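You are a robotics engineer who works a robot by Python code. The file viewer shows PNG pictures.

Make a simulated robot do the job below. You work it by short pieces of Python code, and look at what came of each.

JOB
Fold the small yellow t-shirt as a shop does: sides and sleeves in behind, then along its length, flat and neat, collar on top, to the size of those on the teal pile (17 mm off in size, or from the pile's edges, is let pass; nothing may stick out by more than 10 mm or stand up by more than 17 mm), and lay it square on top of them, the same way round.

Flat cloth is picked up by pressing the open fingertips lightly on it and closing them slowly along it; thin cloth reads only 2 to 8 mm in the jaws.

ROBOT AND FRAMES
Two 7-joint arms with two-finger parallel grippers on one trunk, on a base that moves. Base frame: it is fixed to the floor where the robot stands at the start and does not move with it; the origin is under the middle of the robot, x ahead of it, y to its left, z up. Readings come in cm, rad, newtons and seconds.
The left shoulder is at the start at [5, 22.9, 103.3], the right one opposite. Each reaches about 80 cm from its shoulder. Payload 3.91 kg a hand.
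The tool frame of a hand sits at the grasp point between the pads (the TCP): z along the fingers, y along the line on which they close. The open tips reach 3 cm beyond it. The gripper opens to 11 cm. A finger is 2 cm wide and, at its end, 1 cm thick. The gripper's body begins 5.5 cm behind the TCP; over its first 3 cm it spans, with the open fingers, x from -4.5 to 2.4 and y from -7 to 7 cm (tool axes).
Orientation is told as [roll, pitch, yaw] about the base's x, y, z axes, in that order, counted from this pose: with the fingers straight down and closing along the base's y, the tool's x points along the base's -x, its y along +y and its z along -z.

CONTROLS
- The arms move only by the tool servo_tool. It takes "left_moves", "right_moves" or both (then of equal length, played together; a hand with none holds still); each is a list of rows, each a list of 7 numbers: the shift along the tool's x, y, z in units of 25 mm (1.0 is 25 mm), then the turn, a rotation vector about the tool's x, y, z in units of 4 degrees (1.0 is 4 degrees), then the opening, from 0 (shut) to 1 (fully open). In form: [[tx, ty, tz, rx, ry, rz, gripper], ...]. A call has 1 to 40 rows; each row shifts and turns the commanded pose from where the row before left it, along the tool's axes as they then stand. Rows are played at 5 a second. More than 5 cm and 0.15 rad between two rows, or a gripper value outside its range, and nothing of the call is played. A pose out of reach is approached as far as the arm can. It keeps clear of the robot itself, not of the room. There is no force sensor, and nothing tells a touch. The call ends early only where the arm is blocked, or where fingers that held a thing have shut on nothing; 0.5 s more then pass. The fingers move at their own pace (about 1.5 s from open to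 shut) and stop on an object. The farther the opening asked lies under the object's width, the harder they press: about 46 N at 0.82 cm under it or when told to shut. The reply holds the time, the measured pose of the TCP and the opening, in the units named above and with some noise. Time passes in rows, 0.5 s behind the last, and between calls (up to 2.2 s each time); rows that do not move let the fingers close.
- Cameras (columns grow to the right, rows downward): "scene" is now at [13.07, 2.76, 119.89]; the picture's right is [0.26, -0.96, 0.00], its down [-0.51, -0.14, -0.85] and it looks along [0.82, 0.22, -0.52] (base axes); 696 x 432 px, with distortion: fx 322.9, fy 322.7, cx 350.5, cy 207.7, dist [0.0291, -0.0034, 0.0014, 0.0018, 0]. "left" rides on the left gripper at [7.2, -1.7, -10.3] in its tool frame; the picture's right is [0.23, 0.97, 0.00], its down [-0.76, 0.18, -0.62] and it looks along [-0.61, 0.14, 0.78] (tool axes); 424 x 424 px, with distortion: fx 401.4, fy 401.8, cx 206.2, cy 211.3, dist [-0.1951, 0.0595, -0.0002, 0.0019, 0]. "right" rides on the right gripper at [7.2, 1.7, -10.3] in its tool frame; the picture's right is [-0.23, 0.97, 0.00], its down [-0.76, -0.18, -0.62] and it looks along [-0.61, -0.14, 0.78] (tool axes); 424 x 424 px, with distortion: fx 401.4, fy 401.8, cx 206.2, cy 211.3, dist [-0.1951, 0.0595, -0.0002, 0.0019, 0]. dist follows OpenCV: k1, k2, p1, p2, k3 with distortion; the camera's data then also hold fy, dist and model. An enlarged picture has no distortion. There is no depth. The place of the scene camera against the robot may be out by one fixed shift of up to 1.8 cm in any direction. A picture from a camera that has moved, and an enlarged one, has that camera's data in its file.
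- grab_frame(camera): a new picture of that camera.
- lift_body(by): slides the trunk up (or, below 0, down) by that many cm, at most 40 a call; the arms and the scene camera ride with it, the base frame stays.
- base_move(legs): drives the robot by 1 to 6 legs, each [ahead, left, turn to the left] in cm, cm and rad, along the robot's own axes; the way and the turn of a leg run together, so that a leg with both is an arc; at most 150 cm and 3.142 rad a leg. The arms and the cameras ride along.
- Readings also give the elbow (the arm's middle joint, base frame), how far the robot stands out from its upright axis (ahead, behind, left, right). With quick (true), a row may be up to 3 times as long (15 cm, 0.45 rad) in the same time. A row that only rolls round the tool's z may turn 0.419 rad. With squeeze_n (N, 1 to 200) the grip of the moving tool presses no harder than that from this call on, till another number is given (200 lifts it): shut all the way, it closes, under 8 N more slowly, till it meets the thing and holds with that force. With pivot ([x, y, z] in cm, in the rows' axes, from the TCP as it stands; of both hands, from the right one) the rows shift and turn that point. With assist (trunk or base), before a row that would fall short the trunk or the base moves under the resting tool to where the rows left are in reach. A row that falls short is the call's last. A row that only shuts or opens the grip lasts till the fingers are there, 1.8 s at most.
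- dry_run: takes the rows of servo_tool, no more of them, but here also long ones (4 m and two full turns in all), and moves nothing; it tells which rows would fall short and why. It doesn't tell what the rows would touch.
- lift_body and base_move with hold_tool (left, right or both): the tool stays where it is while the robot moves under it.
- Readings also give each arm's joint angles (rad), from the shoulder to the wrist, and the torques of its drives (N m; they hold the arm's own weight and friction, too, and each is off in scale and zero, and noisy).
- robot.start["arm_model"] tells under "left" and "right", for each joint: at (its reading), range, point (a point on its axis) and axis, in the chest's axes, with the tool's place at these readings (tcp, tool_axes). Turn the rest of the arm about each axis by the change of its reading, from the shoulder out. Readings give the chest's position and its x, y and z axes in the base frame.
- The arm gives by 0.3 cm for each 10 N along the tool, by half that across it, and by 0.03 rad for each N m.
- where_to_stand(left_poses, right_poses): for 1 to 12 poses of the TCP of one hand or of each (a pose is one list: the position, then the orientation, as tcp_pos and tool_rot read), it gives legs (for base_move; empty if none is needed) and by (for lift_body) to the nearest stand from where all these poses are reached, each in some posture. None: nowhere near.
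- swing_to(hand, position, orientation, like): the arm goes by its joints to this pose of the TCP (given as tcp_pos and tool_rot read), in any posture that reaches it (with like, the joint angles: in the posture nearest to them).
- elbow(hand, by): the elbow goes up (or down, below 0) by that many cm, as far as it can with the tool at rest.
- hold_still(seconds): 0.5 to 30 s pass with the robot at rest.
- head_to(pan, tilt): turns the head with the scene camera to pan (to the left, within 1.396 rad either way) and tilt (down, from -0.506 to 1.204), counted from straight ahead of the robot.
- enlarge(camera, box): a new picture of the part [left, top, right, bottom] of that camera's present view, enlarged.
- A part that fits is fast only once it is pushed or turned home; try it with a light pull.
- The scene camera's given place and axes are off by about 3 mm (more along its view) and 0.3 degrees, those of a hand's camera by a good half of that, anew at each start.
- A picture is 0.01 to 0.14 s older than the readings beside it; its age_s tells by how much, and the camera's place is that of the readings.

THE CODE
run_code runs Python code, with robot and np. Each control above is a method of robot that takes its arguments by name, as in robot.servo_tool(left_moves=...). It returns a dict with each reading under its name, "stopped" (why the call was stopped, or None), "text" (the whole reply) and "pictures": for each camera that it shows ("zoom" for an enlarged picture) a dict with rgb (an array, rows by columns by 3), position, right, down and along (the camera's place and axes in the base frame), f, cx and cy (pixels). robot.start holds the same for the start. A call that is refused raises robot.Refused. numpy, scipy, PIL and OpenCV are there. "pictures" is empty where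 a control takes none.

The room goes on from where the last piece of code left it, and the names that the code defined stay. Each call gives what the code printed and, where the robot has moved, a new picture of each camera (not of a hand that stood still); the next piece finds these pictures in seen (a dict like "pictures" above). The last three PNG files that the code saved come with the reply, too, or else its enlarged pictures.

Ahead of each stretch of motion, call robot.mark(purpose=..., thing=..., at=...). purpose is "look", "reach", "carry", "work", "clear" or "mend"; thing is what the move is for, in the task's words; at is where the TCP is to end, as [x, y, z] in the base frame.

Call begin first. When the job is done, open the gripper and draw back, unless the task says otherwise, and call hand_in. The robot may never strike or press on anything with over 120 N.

Request:
begin()

```text
The code runs in /workdir/runs/start0.
clock: 0.0
left_tcp_pos: [31.85, 15.54, 109.49]
left_tool_rot: [-0.005, 0.001, 0.008]
left_opening: 11.02
left_joint angles: [2.52, 0.74, -1.808, 1.95, -0.775, 1.714, -1.95]
left_joint torques: [8.28, -2.44, 3.2, -3.88, 0.04, 0.12, 0.05]
left_elbow: [19.5, 42.4, 122.7]
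right_tcp_pos: [32.26, -13.9, 113.52]
right_tool_rot: [0.005, 0.009, 0.0]
right_opening: 11.02
right_joint angles: [2.656, 0.627, -1.913, 1.801, -0.66, 1.73, -2.047]
right_joint torques: [8.34, -2.43, 3.42, -4.37, -0.01, 0.02, 0.06]
right_elbow: [17.8, -39.48, 126.21]
trunk travel left (down, up): [-25.3, 25.0]
robot x, y, heading: [0.09, -0.13, -0.001]
stands out: [37.0, 30.0, 49.0, 46.0]
chest position: [-0.02, 0.0, 103.28]
chest axes: [[1.0, 0.0, 0.0], [0.0, 1.0, 0.0], [0.0, 0.0, 1.0]]
head pan, tilt: [0.265, 0.552]
at 0 s; pictures: scene, right, left
```

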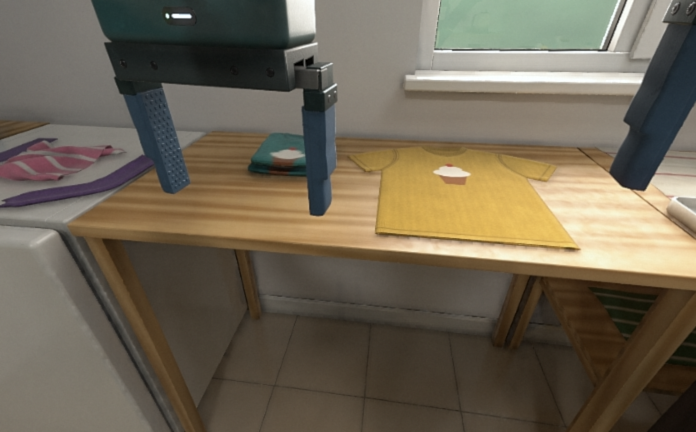

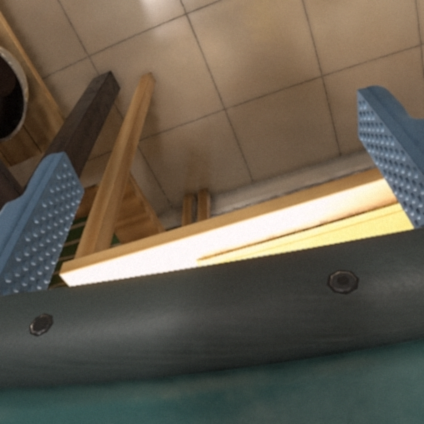

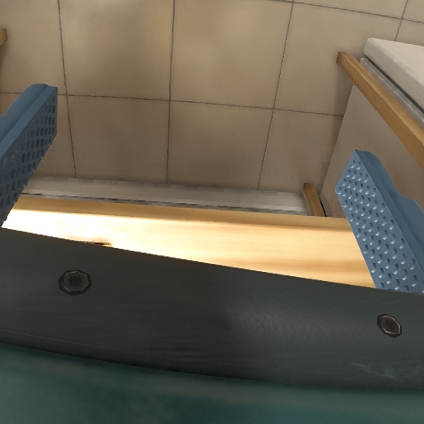

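```python
import json
print(robot.start.keys())
for k,v in robot.start.items():
    if k not in('pictures','text'): print(k, v)
for c,p in robot.start['pictures'].items():
    print(c,{k:(v if k!='rgb' else v.shape) for k,v in p.items()})
z1=robot.enlarge(camera='scene',box=[330,120,600,270])
z2=robot.enlarge(camera='scene',box=[230,115,350,195])
print(z1['text'])
print({k:(v if k!='rgb' else v.shape) for k,v in z1['pictures']['zoom'].items()})
```

```text
dict_keys(['stopped', 'text', 'clock', 'left_tcp_pos', 'left_tool_rot', 'left_opening', 'left_joint angles', 'left_joint torques', 'left_elbow', 'right_tcp_pos', 'right_tool_rot', 'right_opening', 'right_joint angles', 'right_joint torques', 'right_elbow', 'trunk travel left (down, up)', 'robot x, y, heading', 'stands out', 'chest position', 'chest axes', 'head pan, tilt', 'pictures', 'arm_model'])
stopped None
clock 0.0
left_tcp_pos [31.85, 15.54, 109.49]
left_tool_rot [-0.005, 0.001, 0.008]
left_opening 11.02
left_joint angles [2.52, 0.74, -1.808, 1.95, -0.775, 1.714, -1.95]
left_joint torques [8.28, -2.44, 3.2, -3.88, 0.04, 0.12, 0.05]
left_elbow [19.5, 42.4, 122.7]
right_tcp_pos [32.26, -13.9, 113.52]
right_tool_rot [0.005, 0.009, 0.0]
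right_opening 11.02
right_joint angles [2.656, 0.627, -1.913, 1.801, -0.66, 1.73, -2.047]
right_joint torques [8.34, -2.43, 3.42, -4.37, -0.01, 0.02, 0.06]
right_elbow [17.8, -39.48, 126.21]
trunk travel left (down, up) [-25.3, 25.0]
robot x, y, heading [0.09, -0.13, -0.001]
stands out [37.0, 30.0, 49.0, 46.0]
chest position [-0.02, 0.0, 103.28]
chest axes [[1.0, 0.0, 0.0], [0.0, 1.0, 0.0], [0.0, 0.0, 1.0]]
head pan, tilt [0.265, 0.552]
arm_model {'left': {'at': [2.51991, 0.74037, -1.80746, 1.94883, -0.7751, 1.71461, -1.94883], 'range': [[-1.15192, 2.96706], [-0.40143, 2.56563], [-2.56563, 2.56563], [0.03491, 2.51327], [-2.86234, 2.86234], [-2.00713, 2.00713], [-3.00197, 3.00197]], 'point': [[5.0, 16.46, 0.0], [5.0, 22.9, 0.0], [9.0, 29.17, 5.58], [19.47, 42.38, 19.4], [24.28, 34.31, 22.22], [31.89, 15.62, 25.22], [31.89, 15.59, 19.72]], 'axis': [[0.0, -1.0, 0.0], [-0.8129, 0.0, 0.5823], [-0.4299, -0.6745, -0.6001], [0.6982, 0.1731, -0.6947], [-0.3734, 0.9159, -0.1471], [0.9262, 0.377, -0.0034], [0.0017, 0.0048, 1.0]], 'slides': [False, False, False, False, False, False, False], 'tcp': [31.86, 15.53, 6.22], 'tool_axes': [[-1.0, -0.0085, 0.0018], [-0.0085, 1.0, -0.0048], [-0.0017, -0.0048, -1.0]]}, 'right': {'at': [2.65674, 0.62588, -1.91358, 1.80083, -0.65991, 1.72927, -2.0471], 'range': [[-1.15192, 2.96706], [-0.40143, 2.56563], [-2.56563, 2.56563], [0.03491, 2.51327], [-2.86234, 2.86234], [-2.00713, 2.00713], [-3.00197, 3.00197]], 'point': [[5.0, -16.46, 0.0], [5.0, -22.9, 0.0], [8.51, -28.35, 6.67], [17.82, -39.53, 22.89], [23.17, -31.91, 25.97], [32.42, -14.02, 29.21], [32.38, -13.99, 23.71]], 'axis': [[0.0, -1.0, 0.0], [0.8847, 0.0, -0.4661], [0.3778, -0.5858, 0.717], [-0.7415, 0.2724, 0.6132], [0.4538, 0.8768, 0.1592], [-0.8888, 0.4582, 0.0102], [-0.0084, 0.0058, -0.9999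]], 'slides': [False, False, False, False, False, False, False], 'tcp': [32.26, -13.91, 10.21], 'tool_axes': [[-1.0, -0.0004, 0.0084], [-0.0004, 1.0, 0.0059], [-0.0084, 0.0058, -0.9999]]}}
scene {'position': array([ 13.07,   2.76, 119.89]), 'right': array([ 0.2627, -0.9649,  0.    ]), 'down': array([-0.5052, -0.1376, -0.8519]), 'along': array([ 0.822 ,  0.2238, -0.5236]), 'f': 322.9, 'cx': 350.5, 'cy': 207.7, 'fy': 322.7, 'dist': array([ 0.0291, -0.0034,  0.0014,  0.0018,  0.    ]), 'model': 'radial', 'age_s': 0.102, 'rgb': (432, 696, 3)}
right {'position': array([ 25.15, -12.21, 123.89]), 'right': array([0.227 , 0.9739, 0.0046]), 'down': array([ 0.7665, -0.1816,  0.6161]), 'along': array([ 0.6009, -0.1364, -0.7877]), 'f': 401.4, 'cx': 206.2, 'cy': 211.3, 'fy': 401.8, 'dist': array([-0.1951,  0.0595, -0.0002,  0.0019,  0.    ]), 'model': 'radial', 'age_s': 0.132, 'rgb': (424, 424, 3)}
left {'position': array([ 24.6 ,  13.83, 119.8 ]), 'right': array([-0.2353,  0.972 , -0.0037]), 'down': array([0.7607, 0.1866, 0.6217]), 'along': array([ 0.6049,  0.1435, -0.7832]), 'f': 401.4, 'cx': 206.2, 'cy': 211.3, 'fy': 401.8, 'dist': array([-0.1951,  0.0595, -0.0002,  0.0019,  0.    ]), 'model': 'radial', 'age_s': 0.099, 'rgb': (424, 424, 3)}
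2.62 times; it has an f, cx and cy of its own
{'position': array([ 13.07,   2.76, 119.89]), 'right': array([ 0.2627, -0.9649,  0.    ]), 'down': array([-0.5052, -0.1376, -0.8519]), 'along': array([ 0.822 ,  0.2238, -0.5236]), 'f': 847.3, 'cx': 53.9, 'cy': 250.4, 'age_s': 0.102, 'rgb': (434, 696, 3)}
at 0 s; pictures: 002_zoom.png, 003_zoom.png
```

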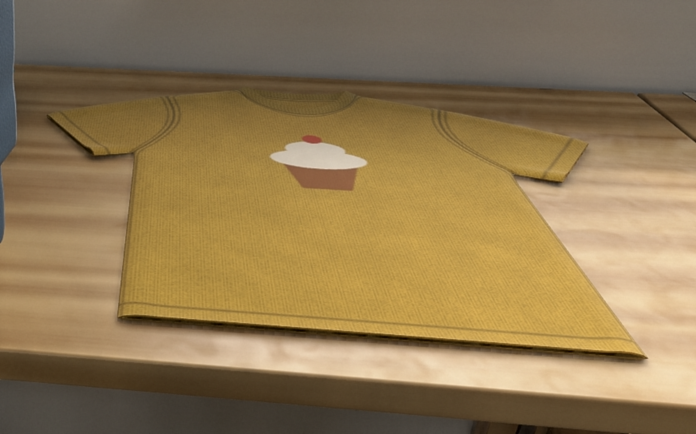

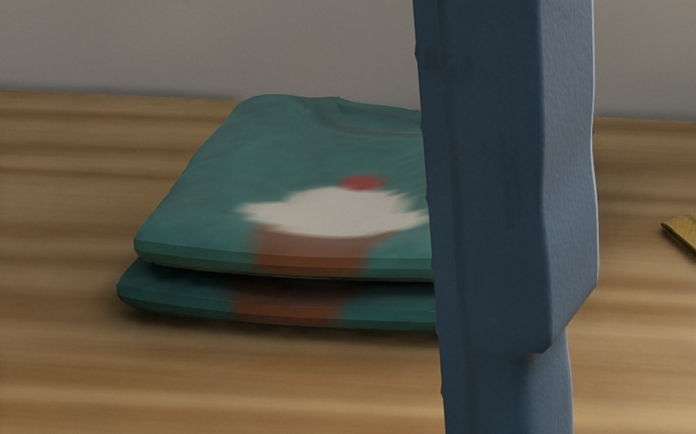

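```python
import cv2, numpy as np
from PIL import Image
from scipy.spatial.transform import Rotation as Rot
np.set_printoptions(precision=2,suppress=True,linewidth=160)
def ray(p,uv):
    uv=np.atleast_2d(np.array(uv,float))
    K=np.array([[p['f'],0,p['cx']],[0,p.get('fy',p['f']),p['cy']],[0,0,1]])
    d=np.array(p['dist'],float) if p.get('dist') is not None else np.zeros(5)
    n=cv2.undistortPointsIter(uv.reshape(-1,1,2),K,d,None,None,(3,50,1e-9)).reshape(-1,2)
    r=n[:,:1]*np.array(p['right'])+n[:,1:]*np.array(p['down'])+np.array(p['along'])
    return r/np.linalg.norm(r,axis=1,keepdims=True)
def onz(p,uv,z):
    r=ray(p,uv);o=np.array(p['position'])
    return o+r*((z-o[2])/r[:,2])[:,None]
def proj(p,P):
    P=np.atleast_2d(np.array(P,float))-np.array(p['position'])
    c=np.stack([P@p['right'],P@p['down'],P@p['along']],1)
    K=np.array([[p['f'],0,p['cx']],[0,p.get('fy',p['f']),p['cy']],[0,0,1]])
    d=np.array(p['dist'],float) if p.get('dist') is not None else np.zeros(5)
    return cv2.projectPoints(c.reshape(-1,1,3),np.zeros(3),np.zeros(3),K,d)[0].reshape(-1,2)
def tri(obs):
    A=np.zeros((3,3));b=np.zeros(3)
    for p,uv in obs:
        r=ray(p,uv)[0];M=np.eye(3)-np.outer(r,r);A+=M;b+=M@np.array(p['position'])
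    X=np.linalg.solve(A,b)
    return X,[float(np.linalg.norm(proj(p,X)[0]-uv)) for p,uv in obs]
def crop(p,box,s,name):
    im=Image.fromarray(p['rgb']).crop(box);im=im.resize((im.width*s,im.height*s),Image.BICUBIC);im.save(name)
S0=robot.start['pictures']
crop(S0['right'],(40,150,424,310),3,'a.png');crop(S0['left'],(0,170,400,310),3,'b.png')
Z1=z1['pictures']['zoom'];Z2=z2['pictures']['zoom']
print(tri([(Z1,(646,357)),(S0['right'],(197,259))]))
print(tri([(Z1,(118,317)),(S0['left'],(110,245))]))
```

```text
(array([ 60.07, -21.01,  88.05]), [8.632174913856968, 3.539445353985958])
(array([56.6 , 10.41, 87.77]), [1.127008285635236, 0.663935623123946])
at 0 s; pictures: a.png, b.png
```

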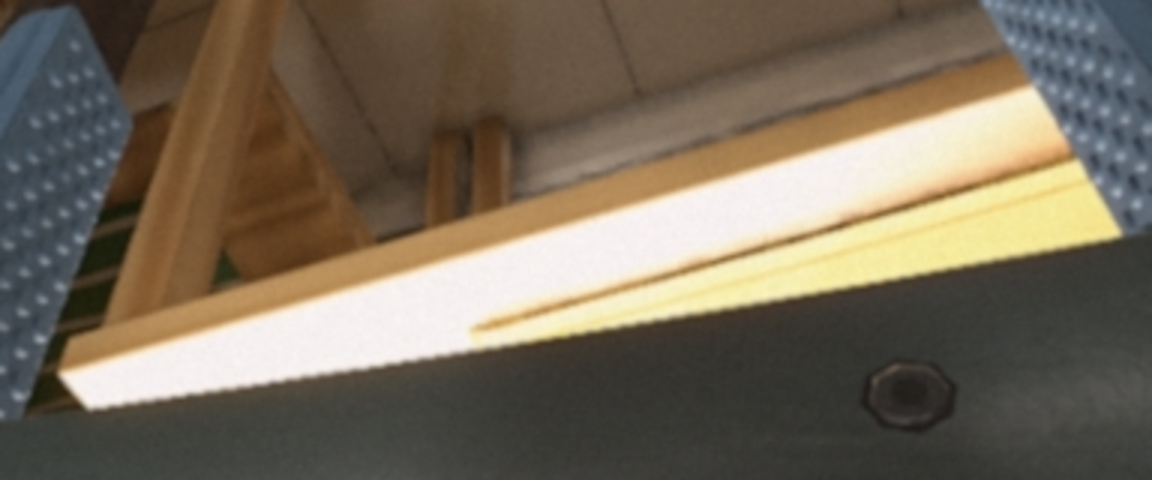

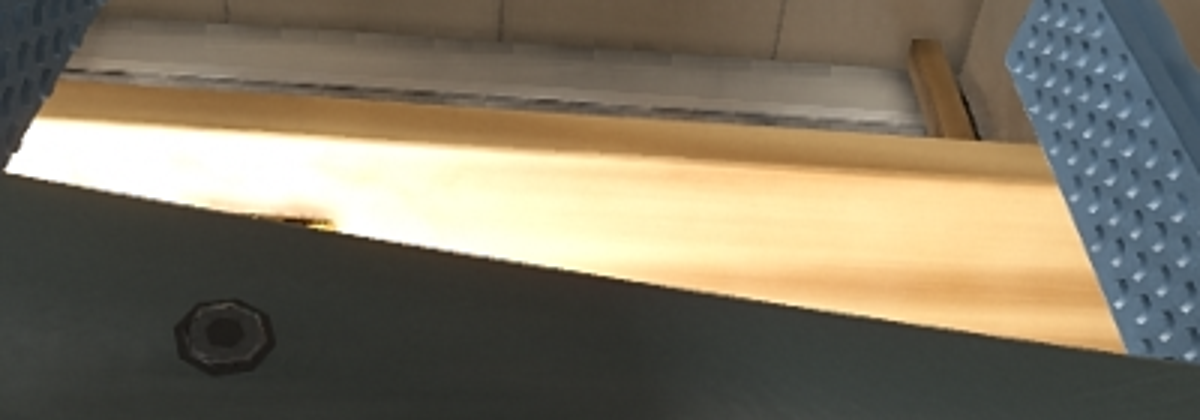

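```python
for z in (86,88):
    print('z',z)
    pts={'hemL':(118,317),'hemR':(646,357),'pitL':(134,153),'pitR':(514,176),'cuffL_lo':(94,155),'cuffL_hi':(48,114),'cuffR_lo':(560,182),'cuffR_hi':(588,143),'shL':(167,95),'shR':(440,109),'neckL':(240,90),'neckR':(358,95)}
    for k,v in pts.items(): print(k,onz(Z1,v,z)[0])
    for k,v in {'tFL':(68,226),'tFR':(696,276),'tBL':(207,132),'tBR':(580,149),'tR':(650,198)}.items(): print(k,onz(S0['scene'],v,z-0.5)[0])
    for k,v,h in [('pile botFL',(118,297),1),('pile topFL',(135,245),3.5),('pile topBL',(250,97),3.5)]: print(k,onz(Z2,v,z+h)[0])
def topview(p,z,x0,x1,y0,y1,s=10,grid=5,name=None):
    xs=np.arange(x1,x0,-1/s);ys=np.arange(y1,y0,-1/s)
    X,Y=np.meshgrid(xs,ys,indexing='ij')
    P=np.stack([X.ravel(),Y.ravel(),np.full(X.size,z)],1)
    Q=P-np.array(p['position']);c=np.stack([Q@p['right'],Q@p['down'],Q@p['along']],1)
    x=c[:,0]/c[:,2];y=c[:,1]/c[:,2];r2=x*x+y*y
    d=np.array(p['dist'],float) if p.get('dist') is not None else np.zeros(5)
    k=1+d[0]*r2+d[1]*r2*r2
    u=(x*k+2*d[2]*x*y+d[3]*(r2+2*x*x))*p['f']+p['cx'];v=(y*k+d[2]*(r2+2*y*y)+2*d[3]*x*y)*p.get('fy',p['f'])+p['cy']
    u[(c[:,2]<=0)|(r2>2.5)]=-10
    im=cv2.remap(np.ascontiguousarray(p['rgb']),u.reshape(X.shape).astype(np.float32),v.reshape(X.shape).astype(np.float32),cv2.INTER_CUBIC)
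    if grid:
        ov=im.copy()
        for gx in np.arange(np.ceil(x0/grid)*grid,x1,grid):
            r=int(round((x1-gx)*s));cv2.line(ov,(0,r),(im.shape[1],r),(255,255,255),1)
        for gy in np.arange(np.ceil(y0/grid)*grid,y1,grid):
            r=int(round((y1-gy)*s));cv2.line(ov,(r,0),(r,im.shape[0]),(255,255,255),1)
        im=cv2.addWeighted(ov,0.3,im,0.7,0)
        for gx in np.arange(np.ceil(x0/grid)*grid,x1,grid):
            cv2.putText(im,'%g'%gx,(2,int((x1-gx)*s)-2),cv2.FONT_HERSHEY_SIMPLEX,0.4,(0,255,255),1)
        for gy in np.arange(np.ceil(y0/grid)*grid,y1,grid):
            cv2.putText(im,'%g'%gy,(int((y1-gy)*s)+2,12),cv2.FONT_HERSHEY_SIMPLEX,0.4,(0,255,255),1)
    if name: Image.fromarray(im).save(name)
    return im
_=topview(S0['scene'],87.5,40,115,-55,75,8,10,'a.png')
```

```text
z 86
hemL [59.1  10.79 86.  ]
hemR [ 63.68 -22.37  86.  ]
pitL [85.11 14.57 86.  ]
pitR [ 89.26 -18.99  86.  ]
cuffL_lo [83.7 18.1 86. ]
cuffL_hi [92.13 24.92 86.  ]
cuffR_lo [ 89.05 -22.68  86.  ]
cuffR_hi [ 98.82 -27.16  86.  ]
shL [100.69  13.85  86.  ]
shR [104.23 -14.38  86.  ]
neckL [104.3    6.31  86.  ]
neckR [106.15  -6.21  86.  ]
tFL [47.32 65.95 85.5 ]
tFR [ 61.97 -36.83  85.5 ]
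tBL [100.4   75.18  85.5 ]
tBR [114.83 -36.73  85.5 ]
tR [ 87.34 -41.75  85.5 ]
pile botFL [75.03 45.23 87.  ]
pile topFL [75.29 44.09 89.5 ]
pile topBL [94.56 48.38 89.5 ]
z 88
hemL [56.39 10.32 88.  ]
hemR [ 60.7  -20.89  88.  ]
pitL [80.86 13.88 88.  ]
pitR [ 84.77 -17.71  88.  ]
cuffL_lo [79.53 17.2  88.  ]
cuffL_hi [87.46 23.61 88.  ]
cuffR_lo [ 84.57 -21.18  88.  ]
cuffR_hi [ 93.76 -25.4   88.  ]
shL [95.51 13.2  88.  ]
shR [ 98.85 -13.37  88.  ]
neckL [98.91  6.1  88.  ]
neckR [100.66  -5.68  88.  ]
tFL [45.33 62.27 87.5 ]
tFR [ 59.12 -34.53  87.5 ]
tBL [95.32 70.97 87.5 ]
tBR [108.91 -34.43  87.5 ]
tR [ 83.02 -39.16  87.5 ]
pile botFL [71.27 42.65 89.  ]
pile topFL [71.2  41.37 91.5 ]
pile topBL [89.2  45.38 91.5 ]
at 0 s; pictures: a.png
```

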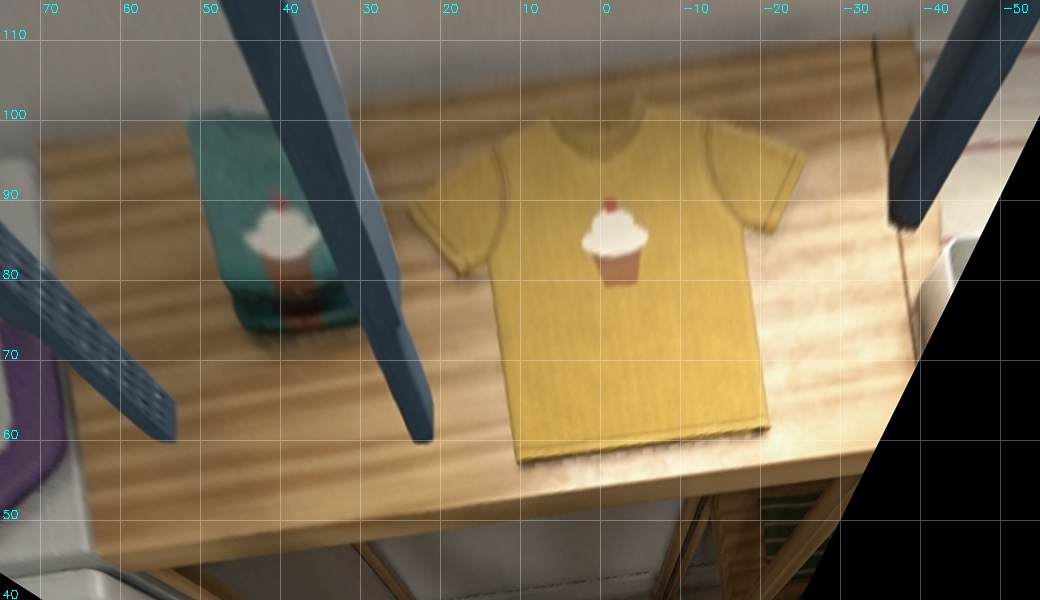

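```python
za=robot.enlarge(camera='scene',box=[365,205,455,260])
zb=robot.enlarge(camera='scene',box=[490,140,580,196])
zc=robot.enlarge(camera='scene',box=[405,135,495,191])
```

```text
at 0 s; pictures: 004_zoom.png, 005_zoom.png, 006_zoom.png
```

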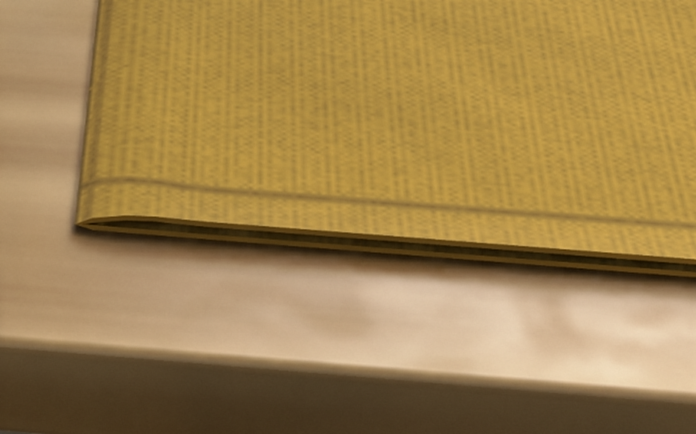

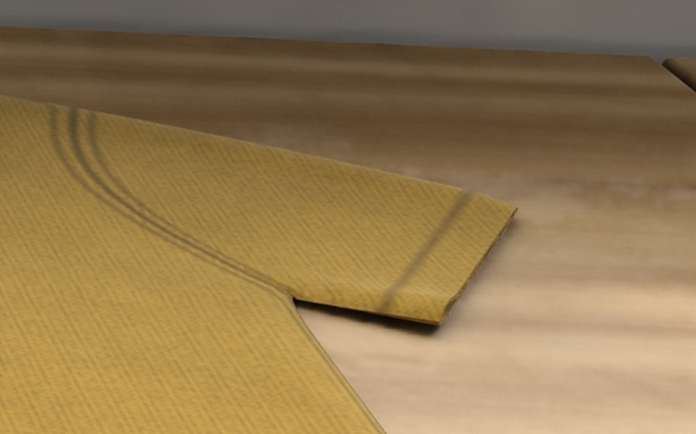

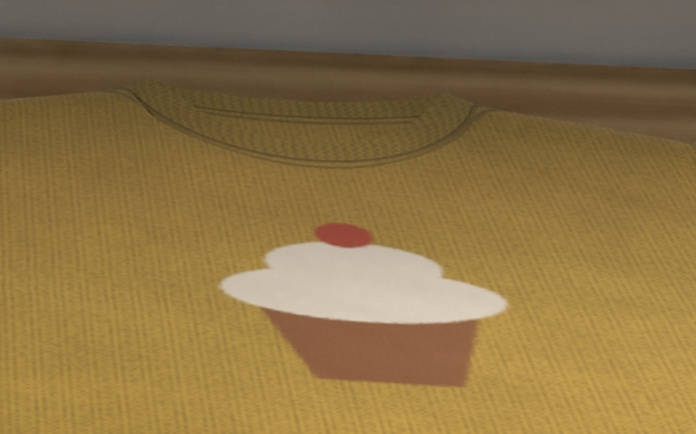

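```python
robot.mark(purpose='look',thing='yellow t-shirt and teal pile',at=[31.9,15.5,123.5])
r=robot.lift_body(by=14)
r=robot.head_to(pan=0.0,tilt=1.05)
print(r['text'])
g=robot.grab_frame(camera='scene');S1=g['pictures']['scene']
print({k:v for k,v in S1.items() if k!='rgb'})
```

```text
clock: 3.6
left_tcp_pos: [31.86, 15.53, 123.51]
left_tool_rot: [-0.005, 0.001, 0.008]
left_opening: 11.02
left_joint angles: [2.519, 0.74, -1.806, 1.95, -0.777, 1.714, -1.948]
left_joint torques: [8.15, -2.78, 3.29, -3.89, 0.08, 0.09, 0.04]
left_elbow: [19.5, 42.39, 136.71]
right_tcp_pos: [32.26, -13.91, 127.52]
right_tool_rot: [0.005, 0.009, 0.0]
right_opening: 11.02
right_joint angles: [2.656, 0.625, -1.915, 1.801, -0.66, 1.73, -2.047]
right_joint torques: [8.42, -2.66, 3.28, -4.33, -0.01, 0.03, 0.06]
right_elbow: [17.8, -39.51, 140.21]
trunk travel left (down, up): [-39.3, 11.0]
robot x, y, heading: [0.09, -0.13, -0.001]
stands out: [37.0, 30.0, 49.0, 46.0]
chest position: [0.01, -0.01, 117.28]
chest axes: [[1.0, 0.0, 0.0], [0.0, 1.0, 0.0], [0.0, 0.0, 1.0]]
head pan, tilt: [0.002, 1.052]
{'position': array([ 10.46,   0.01, 129.29]), 'right': array([ 0., -1.,  0.]), 'down': array([-0.87, -0.  , -0.5 ]), 'along': array([ 0.5 ,  0.  , -0.87]), 'f': 322.9, 'cx': 350.5, 'cy': 207.7, 'fy': 322.7, 'dist': array([ 0.03, -0.  ,  0.  ,  0.  ,  0.  ]), 'model': 'radial', 'age_s': 0.129}
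at 4 s; pictures: scene, right, left
```

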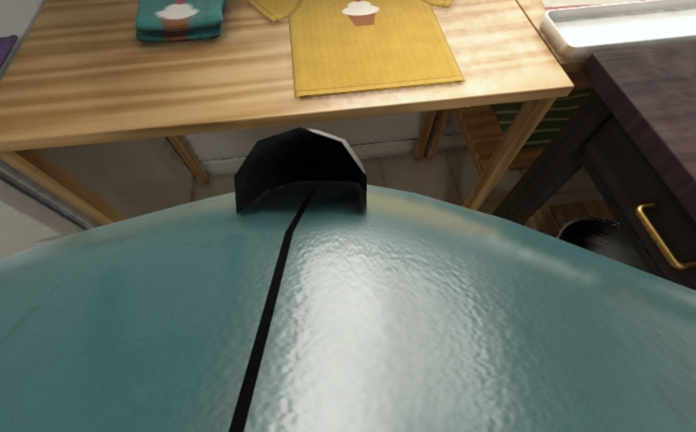

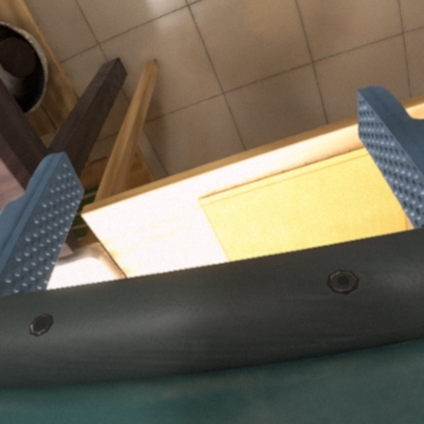

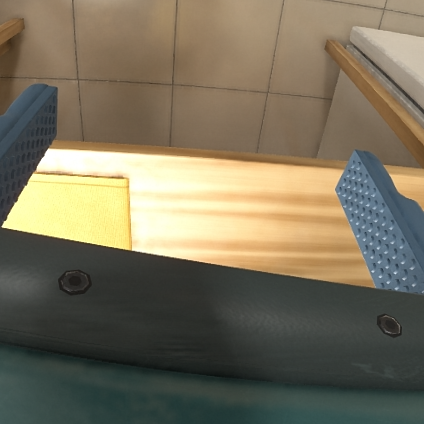

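```python
H1={c:seen[c] for c in seen}
for n,uv in {'cab far corner':(594,54),'cab edge':(696,165),'tFR':(573,85),'tF':(0,141),'hemL':(295,96),'hemR':(464,81)}.items(): print(n,onz(S1,uv,88)[0])
robot.mark(purpose='look',thing='yellow t-shirt and teal pile',at=[31.9,15.5,123.5])
r=robot.head_to(pan=0.13,tilt=0.62)
g=robot.grab_frame(camera='scene');S2=g['pictures']['scene']
print({k:v for k,v in S2.items() if k!='rgb'})
```

```text
cab far corner [ 68.97 -47.68  88.  ]
cab edge [ 41.77 -53.13  88.  ]
tFR [ 60.15 -40.8   88.  ]
tF [46.54 57.13 88.  ]
hemL [57.57 10.24 88.  ]
hemR [ 61.51 -21.22  88.  ]
{'position': array([ 13.09,   1.34, 133.19]), 'right': array([ 0.13, -0.99,  0.  ]), 'down': array([-0.58, -0.08, -0.81]), 'along': array([ 0.81,  0.11, -0.58]), 'f': 322.9, 'cx': 350.5, 'cy': 207.7, 'fy': 322.7, 'dist': array([ 0.03, -0.  ,  0.  ,  0.  ,  0.  ]), 'model': 'radial', 'age_s': 0.119}
at 5 s; pictures: scene
```

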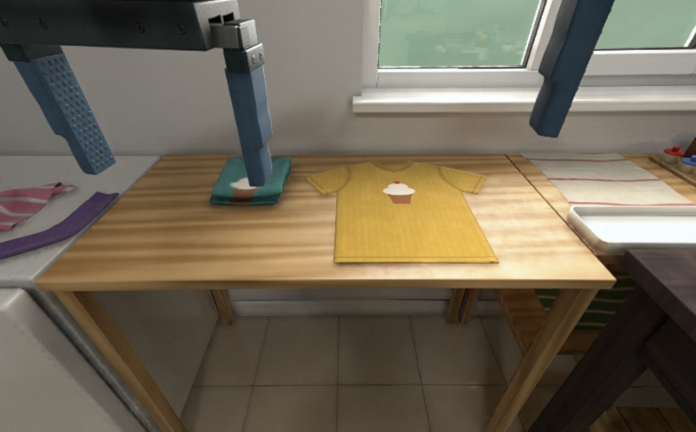

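```python
Z3=robot.enlarge(camera='scene',box=[300,145,510,275])['pictures']['zoom']
Z4=robot.enlarge(camera='scene',box=[195,145,305,215])['pictures']['zoom']
```

```text
at 5 s; pictures: 014_zoom.png, 015_zoom.png
```

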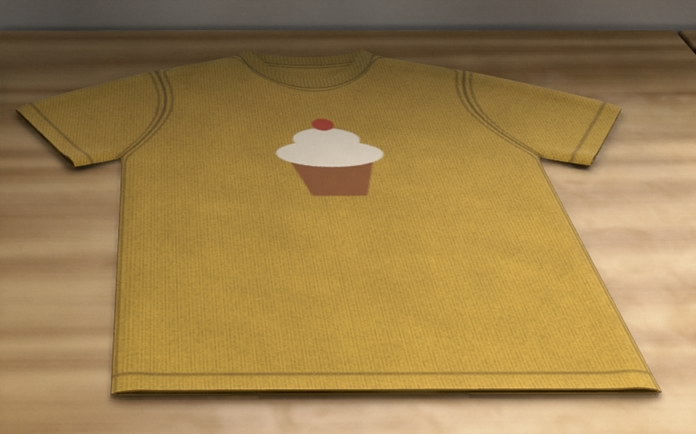

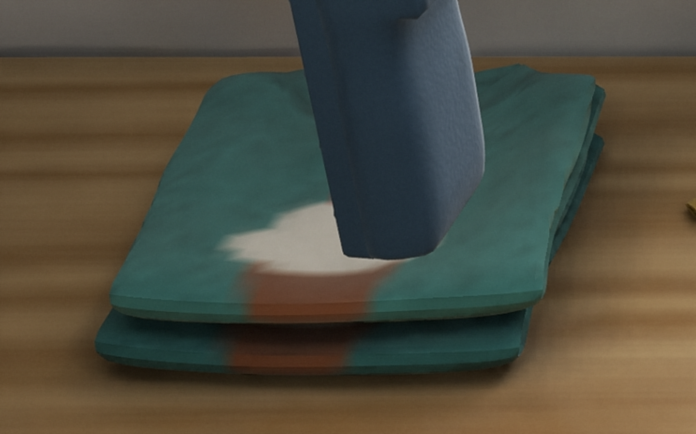

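```python
TH=0.135
def T(P):
    P=np.array(P,float);c,s=np.cos(TH),np.sin(TH)
    Q=P.copy();Q[...,0]=c*P[...,0]+s*P[...,1];Q[...,1]=-s*P[...,0]+c*P[...,1];return Q
def B(Q):
    Q=np.array(Q,float);c,s=np.cos(TH),np.sin(TH)
    P=Q.copy();P[...,0]=c*Q[...,0]-s*Q[...,1];P[...,1]=s*Q[...,0]+c*Q[...,1];return P
p1={'hemL':(118,317),'hemR':(646,357),'pitL':(134,153),'pitR':(514,176),'cuffL_hi':(48,114),'cuffR_hi':(588,143),'cherry':(312,139),'cupBL':(304,187),'cupBR':(354,190)}
p3={'hemL':(111,392),'hemR':(661,391),'pitL':(121,159),'pitR':(541,158),'cuffL_hi':(16,109),'cuffR_hi':(622,108),'cherry':(322.5,124.5),'cupBL':(312,195),'cupBR':(368,195)}
for k in p1:
    X,e=tri([(Z1,p1[k]),(Z3,p3[k])]);print(k,T(X),np.round(e,1))
print('hands', T(tri([(S0['right'],(197,259)),(H1['right'],(198,198))])[0]), T(tri([(S0['left'],(110,245)),(H1['left'],(129,177))])[0]))
print(T(tri([(Z2,(135,245)),(Z4,(111,298))])[0]),T(tri([(Z2,(118,295)),(Z4,(96,347))])[0]))
for z in (87.3,):
  for k,v in dict(p3,cuffL_lo=(76,166),cuffR_lo=(590,165),shL=(157,70),shR=(463,71),neckL=(235,57),neckR=(381,57),neckTopL=(246,52),neckTopR=(368,51),neckF=(308,88)).items(): print(k,T(onz(Z3,v,z)[0]))
for k,v,z in [('FL',(111,298),91),('FR',(545,293),91),('BL',(215,79),91.5),('BR',(597,78),91.5),('bFL',(96,347),88.3),('bFR',(523,348),88.3),('bBR',(604,140),88.3)]: print(k,T(onz(Z4,v,z)[0]))
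```

```text
hemL [60.48  2.82 85.68] [0.9 1. ]
hemR [ 60.02 -30.66  86.07] [0.4 0.5]
pitL [86.32  3.03 86.  ] [0.4 0.6]
pitR [ 87.11 -31.28  85.46] [1.  1.1]
cuffL_hi [93.55 12.22 86.46] [0.8 1. ]
cuffR_hi [ 94.28 -40.2   86.  ] [0.2 0.3]
cherry [ 91.14 -13.82  86.28] [0.7 0.8]
cupBL [ 80.58 -11.78  86.37] [1.3 1.5]
cupBR [ 80.66 -16.02  86.32] [0.8 0.9]
hands [ 59.04 -30.27  84.97] [58.33  2.54 86.82]
[81.5  34.03 89.07] [81.96 35.48 86.35]
hemL [58.87  2.76 87.3 ]
hemR [ 58.81 -29.85  87.3 ]
pitL [84.31  2.97 87.3 ]
pitR [ 84.31 -30.02  87.3 ]
cuffL_hi [92.11 12.07 87.3 ]
cuffR_hi [ 92.06 -39.09  87.3 ]
cherry [ 89.47 -13.47  87.3 ]
cupBL [ 79.29 -11.45  87.3 ]
cupBR [ 79.27 -15.64  87.3 ]
cuffL_lo [83.32  6.44 87.3 ]
cuffR_lo [ 83.29 -33.55  87.3 ]
shL [98.98  0.21 87.3 ]
shR [ 98.67 -27.15  87.3 ]
neckL [101.45  -6.91  87.3 ]
neckR [101.39 -20.26  87.3 ]
neckTopL [102.43  -7.98  87.3 ]
neckTopR [102.58 -19.26  87.3 ]
neckF [ 95.63 -12.95  87.3 ]
FL [78.5  32.53 91.  ]
FR [78.78 15.78 91.  ]
BL [96.15 33.72 91.5 ]
BR [96.17 16.27 91.5 ]
bFL [79.1 34.  88.3]
bFR [78.95 17.02 88.3 ]
bBR [96.17 16.28 88.3 ]
at 5 s; pictures: none, as the robot has not moved
```

```python
for k,v,z in [('tFL',(38,283),85.8),('tFR',(615,281),85.8),('tBL',(164,154),85.8),('tBR',(506,154),85.8),('legR in',(562,289),82.8),('legL in',(76,292),82.8),('cab',(627,251),85.8),('cab2',(696,300),85.8),('legBRfoot',(452,323),0),('legBLfoot',(228,324),0)]: print(k,T(onz(S2,v,z)[0]))
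print('sill',T(tri([(S0['scene'],(405,75)),(S2,(354,97))])[0]),T(tri([(S0['scene'],(405,90)),(S2,(354,111))])[0]))
print('tFL',T(tri([(S0['scene'],(68,226)),(S2,(38,283))])[0]),'tBR',T(tri([(S0['scene'],(578,149)),(S2,(506,154))])[0]))
print('pile BL',T(tri([(Z2,(247,99)),(Z4,(215,79))])[0]))
AM=robot.start['arm_model']
R0=np.diag([-1.,1,-1])
def Rrpy(rpy): return Rot.from_euler('xyz',rpy).as_matrix()@R0
def rpyR(R): return Rot.from_matrix(R@R0.T).as_euler('xyz')
def fk(h,q,full=False):
    m=AM[h];R=np.eye(3);t=np.zeros(3);pts=[];axs=[]
    for i in range(7):
        a=np.array(m['axis'][i]);p=np.array(m['point'][i])
        pts.append(R@p+t);axs.append(R@a)
        Ri=Rot.from_rotvec(a/np.linalg.norm(a)*(q[i]-m['at'][i])).as_matrix()
        t=t+R@(p-Ri@p);R=R@Ri
    P=R@np.array(m['tcp'])+t;Rt=R@np.array(m['tool_axes']).T
    return (P,Rt,np.array(pts),np.array(axs)) if full else (P,Rt)
def ik(h,P,R,q0,it=80):
    q=np.array(q0,float);rg=np.array(AM[h]['range'])
    for _ in range(it):
        p,r,pts,axs=fk(h,q,True)
        e=np.r_[(P-p)/30,Rot.from_matrix(R@r.T).as_rotvec()]
        if np.linalg.norm(e)<1e-3:break
        J=np.vstack([np.cross(axs,p-pts).T/30,axs.T])
        dq=J.T@np.linalg.solve(J@J.T+0.003*np.eye(6),e);dq*=min(1,0.3/np.abs(dq).max())
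        q=np.clip(q+dq,rg[:,0]+0.03,rg[:,1]-0.03)
    return q,np.linalg.norm(e[:3])*30,np.linalg.norm(e[3:]),pts[3]
for h in('left','right'):
  for ub in (25,29,33):
    for tilt in (0,15,30,45):
        sg=1 if h=='left' else -1
        q,e,er,el=ik(h,np.array([101-ub,sg*10,88.5-110]),Rrpy([0,-np.radians(tilt),0]),AM[h]['at'])
        print(h,ub,tilt,round(e,1),q,el)
```

```text
tFL [55.63 58.11 85.8 ]
tFR [ 55.62 -50.47  85.8 ]
tBL [110.15  60.14  85.8 ]
tBR [109.59 -51.53  85.8 ]
legR in [ 56.16 -42.11  82.8 ]
legL in [55.9  52.81 82.8 ]
cab [ 63.85 -58.36  85.8 ]
cab2 [ 51.4  -61.46  85.8 ]
legBRfoot [106.2  -48.57   0.  ]
legBLfoot [106.05  56.77   0.  ]
sill [110.79  -1.68 104.08] [108.96  -1.83 100.49]
tFL [55.25 57.93 86.04] tBR [113.46 -53.73  83.85]
pile BL [100.72  35.6   89.2 ]
left 25 0 9.5 [ 1.6  -0.01 -1.99  0.36 -1.12  1.35 -2.79] [35.36 16.54 -1.71]
left 25 15 5.7 [ 1.58 -0.02 -1.98  0.36 -1.26  1.14 -2.76] [35.25 16.21 -2.33]
left 25 30 2.1 [ 1.48 -0.18 -1.92  0.06 -1.36  0.96 -2.87] [35.85 19.59 -1.55]
left 25 45 0.0 [ 1.57  0.04 -2.05  0.59 -1.74  0.67 -2.3 ] [36.05 22.34 -1.01]
left 29 0 6.1 [ 1.61 -0.03 -2.    0.36 -1.12  1.38 -2.78] [35.29 16.19 -1.66]
left 29 15 2.2 [ 1.59 -0.04 -1.99  0.37 -1.26  1.17 -2.74] [35.17 15.79 -2.1 ]
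left 29 30 0.0 [ 1.62  0.07 -2.01  0.64 -1.51  0.92 -2.48] [36.06 23.14  0.67]
left 29 45 0.0 [ 1.68  0.18 -2.14  0.98 -1.94  0.7  -1.96] [35.76 26.64  2.3 ]
left 33 0 2.8 [ 1.61 -0.04 -2.02  0.36 -1.12  1.41 -2.77] [35.2  15.8  -1.66]
left 33 15 0.0 [ 1.64  0.04 -1.99  0.59 -1.31  1.17 -2.61] [36.04 22.45  1.22]
left 33 30 0.0 [ 1.72  0.2  -2.08  1.02 -1.61  0.89 -2.21] [35.53 27.41  3.57]
left 33 45 0.0 [ 1.75  0.26 -2.18  1.25 -2.08  0.75 -1.73] [35.09 29.24  4.43]
right 25 0 9.5 [ 1.62 -0.02 -2.09  0.36 -1.01  1.33 -2.8 ] [ 35.37 -16.61  -1.76]
right 25 15 5.7 [ 1.59 -0.03 -2.07  0.36 -1.16  1.12 -2.76] [ 35.25 -16.28  -2.38]
right 25 30 2.2 [ 1.56 -0.05 -2.05  0.35 -1.33  0.9  -2.69] [ 35.   -15.57  -3.32]
right 25 45 0.0 [ 1.6   0.02 -2.19  0.59 -1.6   0.63 -2.3 ] [ 36.04 -21.78  -0.16]
right 29 0 6.1 [ 1.62 -0.03 -2.11  0.36 -1.01  1.36 -2.79] [ 35.29 -16.24  -1.73]
right 29 15 2.2 [ 1.6  -0.05 -2.09  0.36 -1.16  1.16 -2.75] [ 35.16 -15.8   -2.19]
right 29 30 0.0 [ 1.66  0.05 -2.14  0.64 -1.38  0.87 -2.48] [ 36.02 -22.65   1.57]
right 29 45 0.0 [ 1.74  0.13 -2.3   0.98 -1.82  0.62 -1.92] [ 35.7  -25.33   4.04]
right 33 0 2.8 [ 1.63 -0.05 -2.12  0.36 -1.01  1.4  -2.78] [ 35.2  -15.86  -1.75]
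right 33 15 0.0 [ 1.67  0.03 -2.11  0.58 -1.19  1.14 -2.62] [ 35.99 -22.01   1.96]
right 33 30 0.0 [ 1.78  0.16 -2.22  1.01 -1.48  0.82 -2.22] [ 35.43 -26.37   5.16]
right 33 45 0.0 [ 1.84  0.19 -2.35  1.25 -1.99  0.65 -1.66] [ 34.99 -27.35   6.76]
at 5 s; pictures: none, as the robot has not moved
```

```python
def drive_to(r,u,v,th=TH):
    x,y,h=r['robot x, y, heading'];tgt=B([u,v,0])[:2]-[x,y];d=th-h
    a=h+d/2;c,s=np.cos(a),np.sin(a);k=1 if abs(d)<1e-4 else (d/2)/np.sin(d/2)
    return [float(k*(c*tgt[0]+s*tgt[1])),float(k*(-s*tgt[0]+c*tgt[1])),float(d)]
leg=drive_to(r,32,-8);print(leg,r['clock'])
robot.mark(purpose='reach',thing='yellow t-shirt',at=B([64,7.5,123.5]).tolist())
r=robot.base_move(legs=[leg]);print(r['text'])
r=robot.head_to(pan=0.0,tilt=0.74)
S3=robot.grab_frame(camera='scene')['pictures']['scene']
print(T(S3['position']),T(np.r_[r['robot x, y, heading'][:2],0]))
```

```text
[32.41350500585038, -5.675827054837559, 0.136] 4.8
clock: 7.2
left_tcp_pos: [61.57, 16.25, 123.48]
left_tool_rot: [-0.005, 0.002, 0.143]
left_opening: 11.02
left_joint angles: [2.519, 0.74, -1.806, 1.95, -0.775, 1.714, -1.948]
left_joint torques: [8.46, -1.97, 3.37, -3.65, -0.02, 0.04, 0.05]
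left_elbow: [45.7, 41.19, 136.71]
right_tcp_pos: [65.88, -12.87, 127.53]
right_tool_rot: [0.005, 0.009, 0.134]
right_opening: 11.02
right_joint angles: [2.656, 0.625, -1.915, 1.799, -0.66, 1.73, -2.047]
right_joint torques: [8.7, -1.94, 3.28, -4.06, -0.09, -0.07, 0.1]
right_elbow: [55.1, -40.2, 140.2]
trunk travel left (down, up): [-39.3, 11.0]
robot x, y, heading: [32.01, -3.29, 0.136]
stands out: [37.0, 30.0, 49.0, 46.0]
chest position: [32.05, -3.4, 117.3]
chest axes: [[0.991, 0.1339, 0.0004], [-0.1339, 0.991, 0.0], [-0.0004, -0.0001, 1.0]]
head pan, tilt: [0.131, 0.62]
[ 44.02  -7.68 132.01] [31.14 -7.81  0.  ]
at 8 s; pictures: scene, right, left
```

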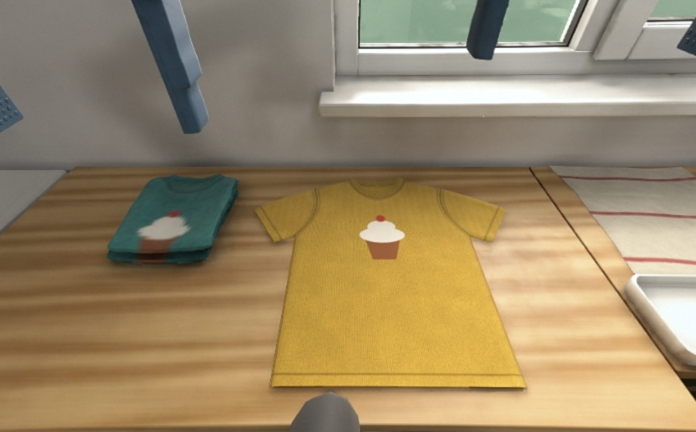

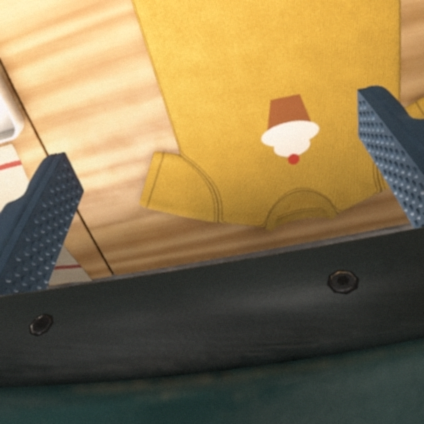

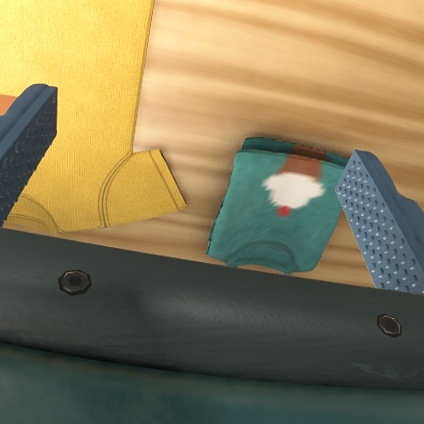

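```python
H3={c:seen[c] for c in seen}
Z5=robot.enlarge(camera='scene',box=[100,165,250,275])['pictures']['zoom']
Z6=robot.enlarge(camera='left',box=[195,125,355,285])['pictures']['zoom']
Z7=robot.enlarge(camera='scene',box=[240,165,540,400])['pictures']['zoom']
```

```text
at 8 s; pictures: 020_zoom.png, 021_zoom.png, 022_zoom.png
```

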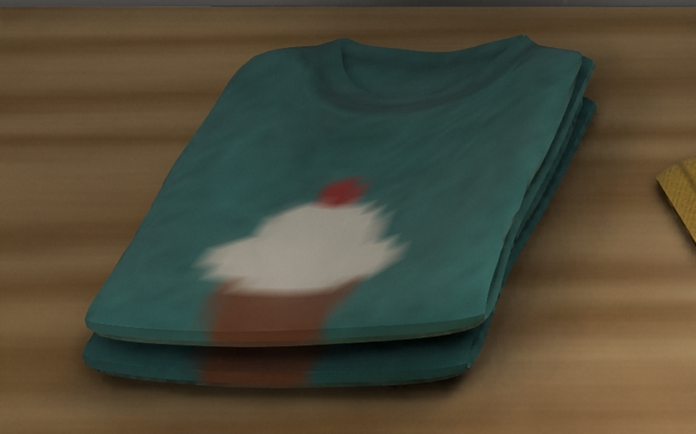

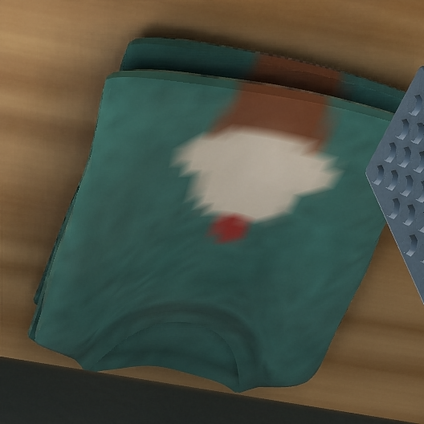

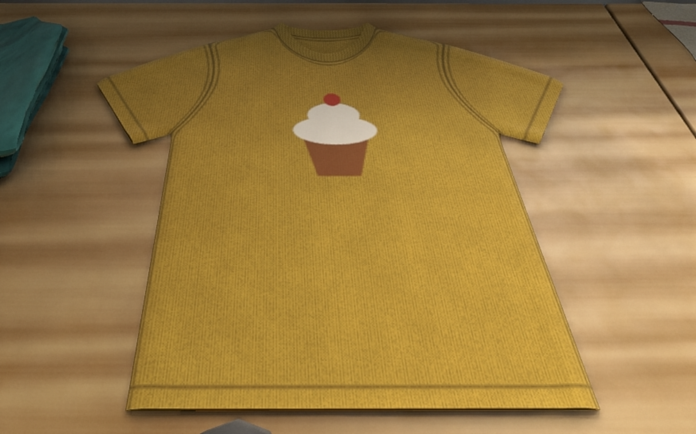

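```python
p7={'hemL':(126,409),'hemR':(599,409),'pitL':(172,134),'pitR':(499,134),'cuffL_hi':(97,83),'cuffR_hi':(564,83),'cherry':(331.5,99.5),'cupBL':(319,176),'cupBR':(362,176)}
for k in p1:
    X,e=tri([(Z1,p1[k]),(Z3,p3[k]),(Z7,p7[k])]);print(k,T(X),np.round(e,1))
def redc(p,box):
    a=p['rgb'][box[1]:box[3],box[0]:box[2]].astype(float);m=(a[...,0]>1.8*a[...,1])&(a[...,0]>70)
    ys,xs=np.nonzero(m);return (xs.mean()+box[0],ys.mean()+box[1])
cr=redc(H3['right'],(283,150,305,170));print(cr)
print('cherry hand+scene',[ (T(a),b) for a,b in [tri([(H3['right'],cr),(Z7,p7['cherry']),(Z3,p3['cherry']),(Z1,p1['cherry'])])]])
for z in (86.3,): 
    print('R',T(onz(H3['right'],[cr,(141,206),(153,152),(175,153)],z)))
    print('L',T(onz(H3['left'],[(187,205),(160,149),(133,152)],z)))
    print('S',T(onz(Z7,[p7['cherry'],p7['cuffR_hi'],(541,143),p7['pitR'],p7['cuffL_hi'],(133,143),p7['pitL']],z)))
c5=redc(Z5,(310,170,375,215));c6=redc(Z6,(205,205,255,250));c2=redc(Z2,(335,170,392,198))
for n,o in {'cherry':[(Z5,c5),(Z6,c6),(Z2,c2)],'cherry s':[(Z5,c5),(Z2,c2)],'neckR':[(Z5,(524,37)),(Z6,(86,369)),(Z4,(521,66))],'neckL':[(Z5,(340,40)),(Z6,(240,391)),(Z2,(338,97))],'FR':[(Z5,(486,316)),(Z6,(106,76)),(Z4,(545,291))],'FL':[(Z5,(85,320)),(Z2,(135,243)),(Z4,(111,296))],'BR':[(Z5,(582,55)),(Z6,(33,339)),(Z4,(595,77))],'BR2':[(Z5,(594,60)),(Z4,(605,91))],'BL':[(Z5,(250,60)),(Z6,(311,381)),(Z4,(215,79))],'bFR':[(Z5,(472,366)),(Z6,(129,42)),(Z4,(521,350))],'bFL':[(Z5,(83,355)),(Z2,(118,292)),(Z4,(96,346))],'bBR':[(Z5,(596,102)),(Z4,(604,139))]}.items():
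    X,e=tri(o);print(n,T(X),np.round(e,1))
```

```text
hemL [59.76  2.82 86.3 ] [1.9 1.2 1.3]
hemR [ 59.82 -30.5   86.23] [0.9 0.6 1. ]
pitL [86.05  3.04 86.15] [0.7 0.3 0.4]
pitR [ 86.42 -30.9   85.82] [1.9 1.2 1.7]
cuffL_hi [93.22 12.21 86.64] [1.2 0.5 0.7]
cuffR_hi [ 93.8  -39.95  86.23] [0.4 0.5 0.3]
cherry [ 90.86 -13.72  86.43] [1.2 0.3 0.9]
cupBL [ 80.35 -11.73  86.51] [1.4 1.5 0.1]
cupBR [ 80.34 -15.91  86.51] [1.3 0.6 0.8]
(np.float64(293.1707317073171), np.float64(158.97560975609755))
cherry hand+scene [(array([ 89.28, -13.61,  87.26]), [4.462582824908076, 5.174128044487194, 2.6128895436588158, 2.178234078879516])]
R [[ 89.27 -13.94  86.3 ]
 [ 92.44 -38.93  86.3 ]
 [ 83.35 -33.98  86.3 ]
 [ 84.29 -30.87  86.3 ]]
L [[92.21 11.7  86.3 ]
 [83.72  6.16 86.3 ]
 [85.03  2.61 86.3 ]]
S [[ 91.02 -13.64  86.3 ]
 [ 93.7  -39.86  86.3 ]
 [ 84.74 -34.38  86.3 ]
 [ 85.96 -30.48  86.3 ]
 [ 93.64  12.45  86.3 ]
 [ 84.69   6.83  86.3 ]
 [ 85.93   3.05  86.3 ]]
cherry [87.35 25.03 90.3 ] [11.   9.5  8. ]
cherry s [88.85 25.94 89.56] [1.1 1.1]
neckR [99.39 20.09 90.63] [8.  5.9 7.6]
neckL [99.58 30.04 90.12] [10.   6.2  3.9]
FR [79.51 15.63 90.8 ] [8.2 6.9 8.6]
FL [80.68 33.65 89.64] [3.3 2.9 1.3]
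BR [97.11 16.22 91.2 ] [7.6 5.3 7.2]
BR2 [100.52  16.88  88.67] [1.2 1.5]
BL [96.72 33.48 91.17] [ 7.9  8.  10.7]
bFR [78.65 16.67 88.55] [8.2 6.8 9.2]
bFL [80.63 34.85 87.28] [4.5 3.5 1.4]
bBR [99.3  16.93 86.69] [0.7 0.8]
at 8 s; pictures: none, as the robot has not moved
```

```python
Z8=robot.enlarge(camera='right',box=[130,70,350,240])['pictures']['zoom']
Z9=robot.enlarge(camera='left',box=[50,110,200,240])['pictures']['zoom']
print(Z8['rgb'].shape,Z9['rgb'].shape)
```

```text
(424, 424, 3) (424, 424, 3)
at 8 s; pictures: 023_zoom.png, 024_zoom.png
```

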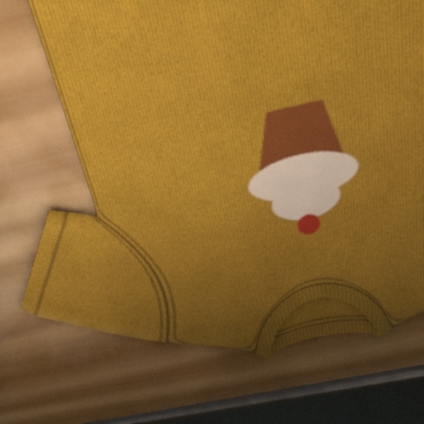

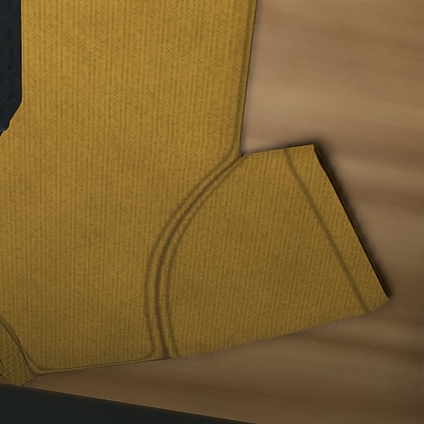

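```python
from scipy.optimize import least_squares
obsS={k:[(Z1,p1[k],0),(Z3,p3[k],0),(Z7,p7[k],1)] for k in p1}
obsS['cuffL_lo']=[(Z1,(94,155),0),(Z3,(76,166),0),(Z7,(133,143),1)]
obsS['cuffR_lo']=[(Z1,(560,182),0),(Z3,(590,165),0),(Z7,(541,143),1)]
obsS['neckF']=[(Z3,(308,88),0),(Z7,(327,63),1)]
obsH={'cherry':[(Z8,(308.7,224.5))],'cupBL':[(Z8,(323,100))],'cupBR':[(Z8,(266,113))],'pitR':[(Z8,(97,214))],'cuffR_lo':[(Z8,(49,210))],'cuffR_hi':[(Z8,(22,308))],'neckF':[(Z8,(324,279))],
 'pitL':[(Z9,(242,154))],'cuffL_lo':[(Z9,(314,145))],'cuffL_hi':[(Z9,(389,300))],
 'hemR':[(S0['right'],(197,259.5)),(H1['right'],(198,198))],'hemL':[(S0['left'],(110,245)),(H1['left'],(129,177))]}
keys=list(obsS)
def shifted(p,d):
    q=dict(p);q['position']=np.array(p['position'])+d;return q
def res(x):
    d=x[:3];z=x[3];out=[]
    for i,k in enumerate(keys):
        P=np.r_[x[13+2*i:15+2*i],z]
        for p,uv,g_ in obsS[k]:
            q=shifted(p,d);w=Rot.from_rotvec(x[4:7]).as_matrix()
            for a in('right','down','along'):q[a]=w@p[a]
            out+=list((proj(q,P)[0]-uv)/p['f']*600)
        for p,uv in obsH.get(k,[]):
            q=dict(p);w=Rot.from_rotvec(x[7:10] if T(p['position'])[1]>-3 else x[10:13]).as_matrix()
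            for a in('right','down','along'):q[a]=w@p[a]
            out+=list((proj(q,P)[0]-uv)/p['f']*300)
    return np.r_[out,x[4:7]/0.005,x[7:13]/0.006,d/1.2]
x0=np.r_[0,0,0,86,np.zeros(9),np.concatenate([onz(obsS[k][-1][0],obsS[k][-1][1],86)[0][:2] for k in keys])]
sol=least_squares(res,x0);x=sol.x
print('shift',x[:3],'z',x[3],x[4:13]*1000,np.sqrt(np.mean(sol.fun**2)))
print(np.sqrt(np.diag(np.linalg.inv(sol.jac.T@sol.jac)))[:4])
for i,k in enumerate(keys):print(k,T(np.r_[x[13+2*i:15+2*i],x[3]]))
```

```text
shift [-0.24 -0.21 -1.05] z 85.21297171103934 [-4.68  1.27  1.6   3.32  3.73  1.46 -4.39 -9.23 -4.83] 0.5833061340786833
[0.27 0.27 0.3  0.27]
hemL [59.37  2.51 85.21]
hemR [ 59.53 -30.8   85.21]
pitL [85.43  2.75 85.21]
pitR [ 85.6  -30.88  85.21]
cuffL_hi [93.08 12.04 85.21]
cuffR_hi [ 93.48 -40.17  85.21]
cherry [ 90.67 -14.01  85.21]
cupBL [ 80.22 -12.06  85.21]
cupBR [ 80.24 -16.24  85.21]
cuffL_lo [84.19  6.4  85.21]
cuffR_lo [ 84.49 -34.59  85.21]
neckF [ 96.7  -13.63  85.21]
at 8 s; pictures: none, as the robot has not moved
```

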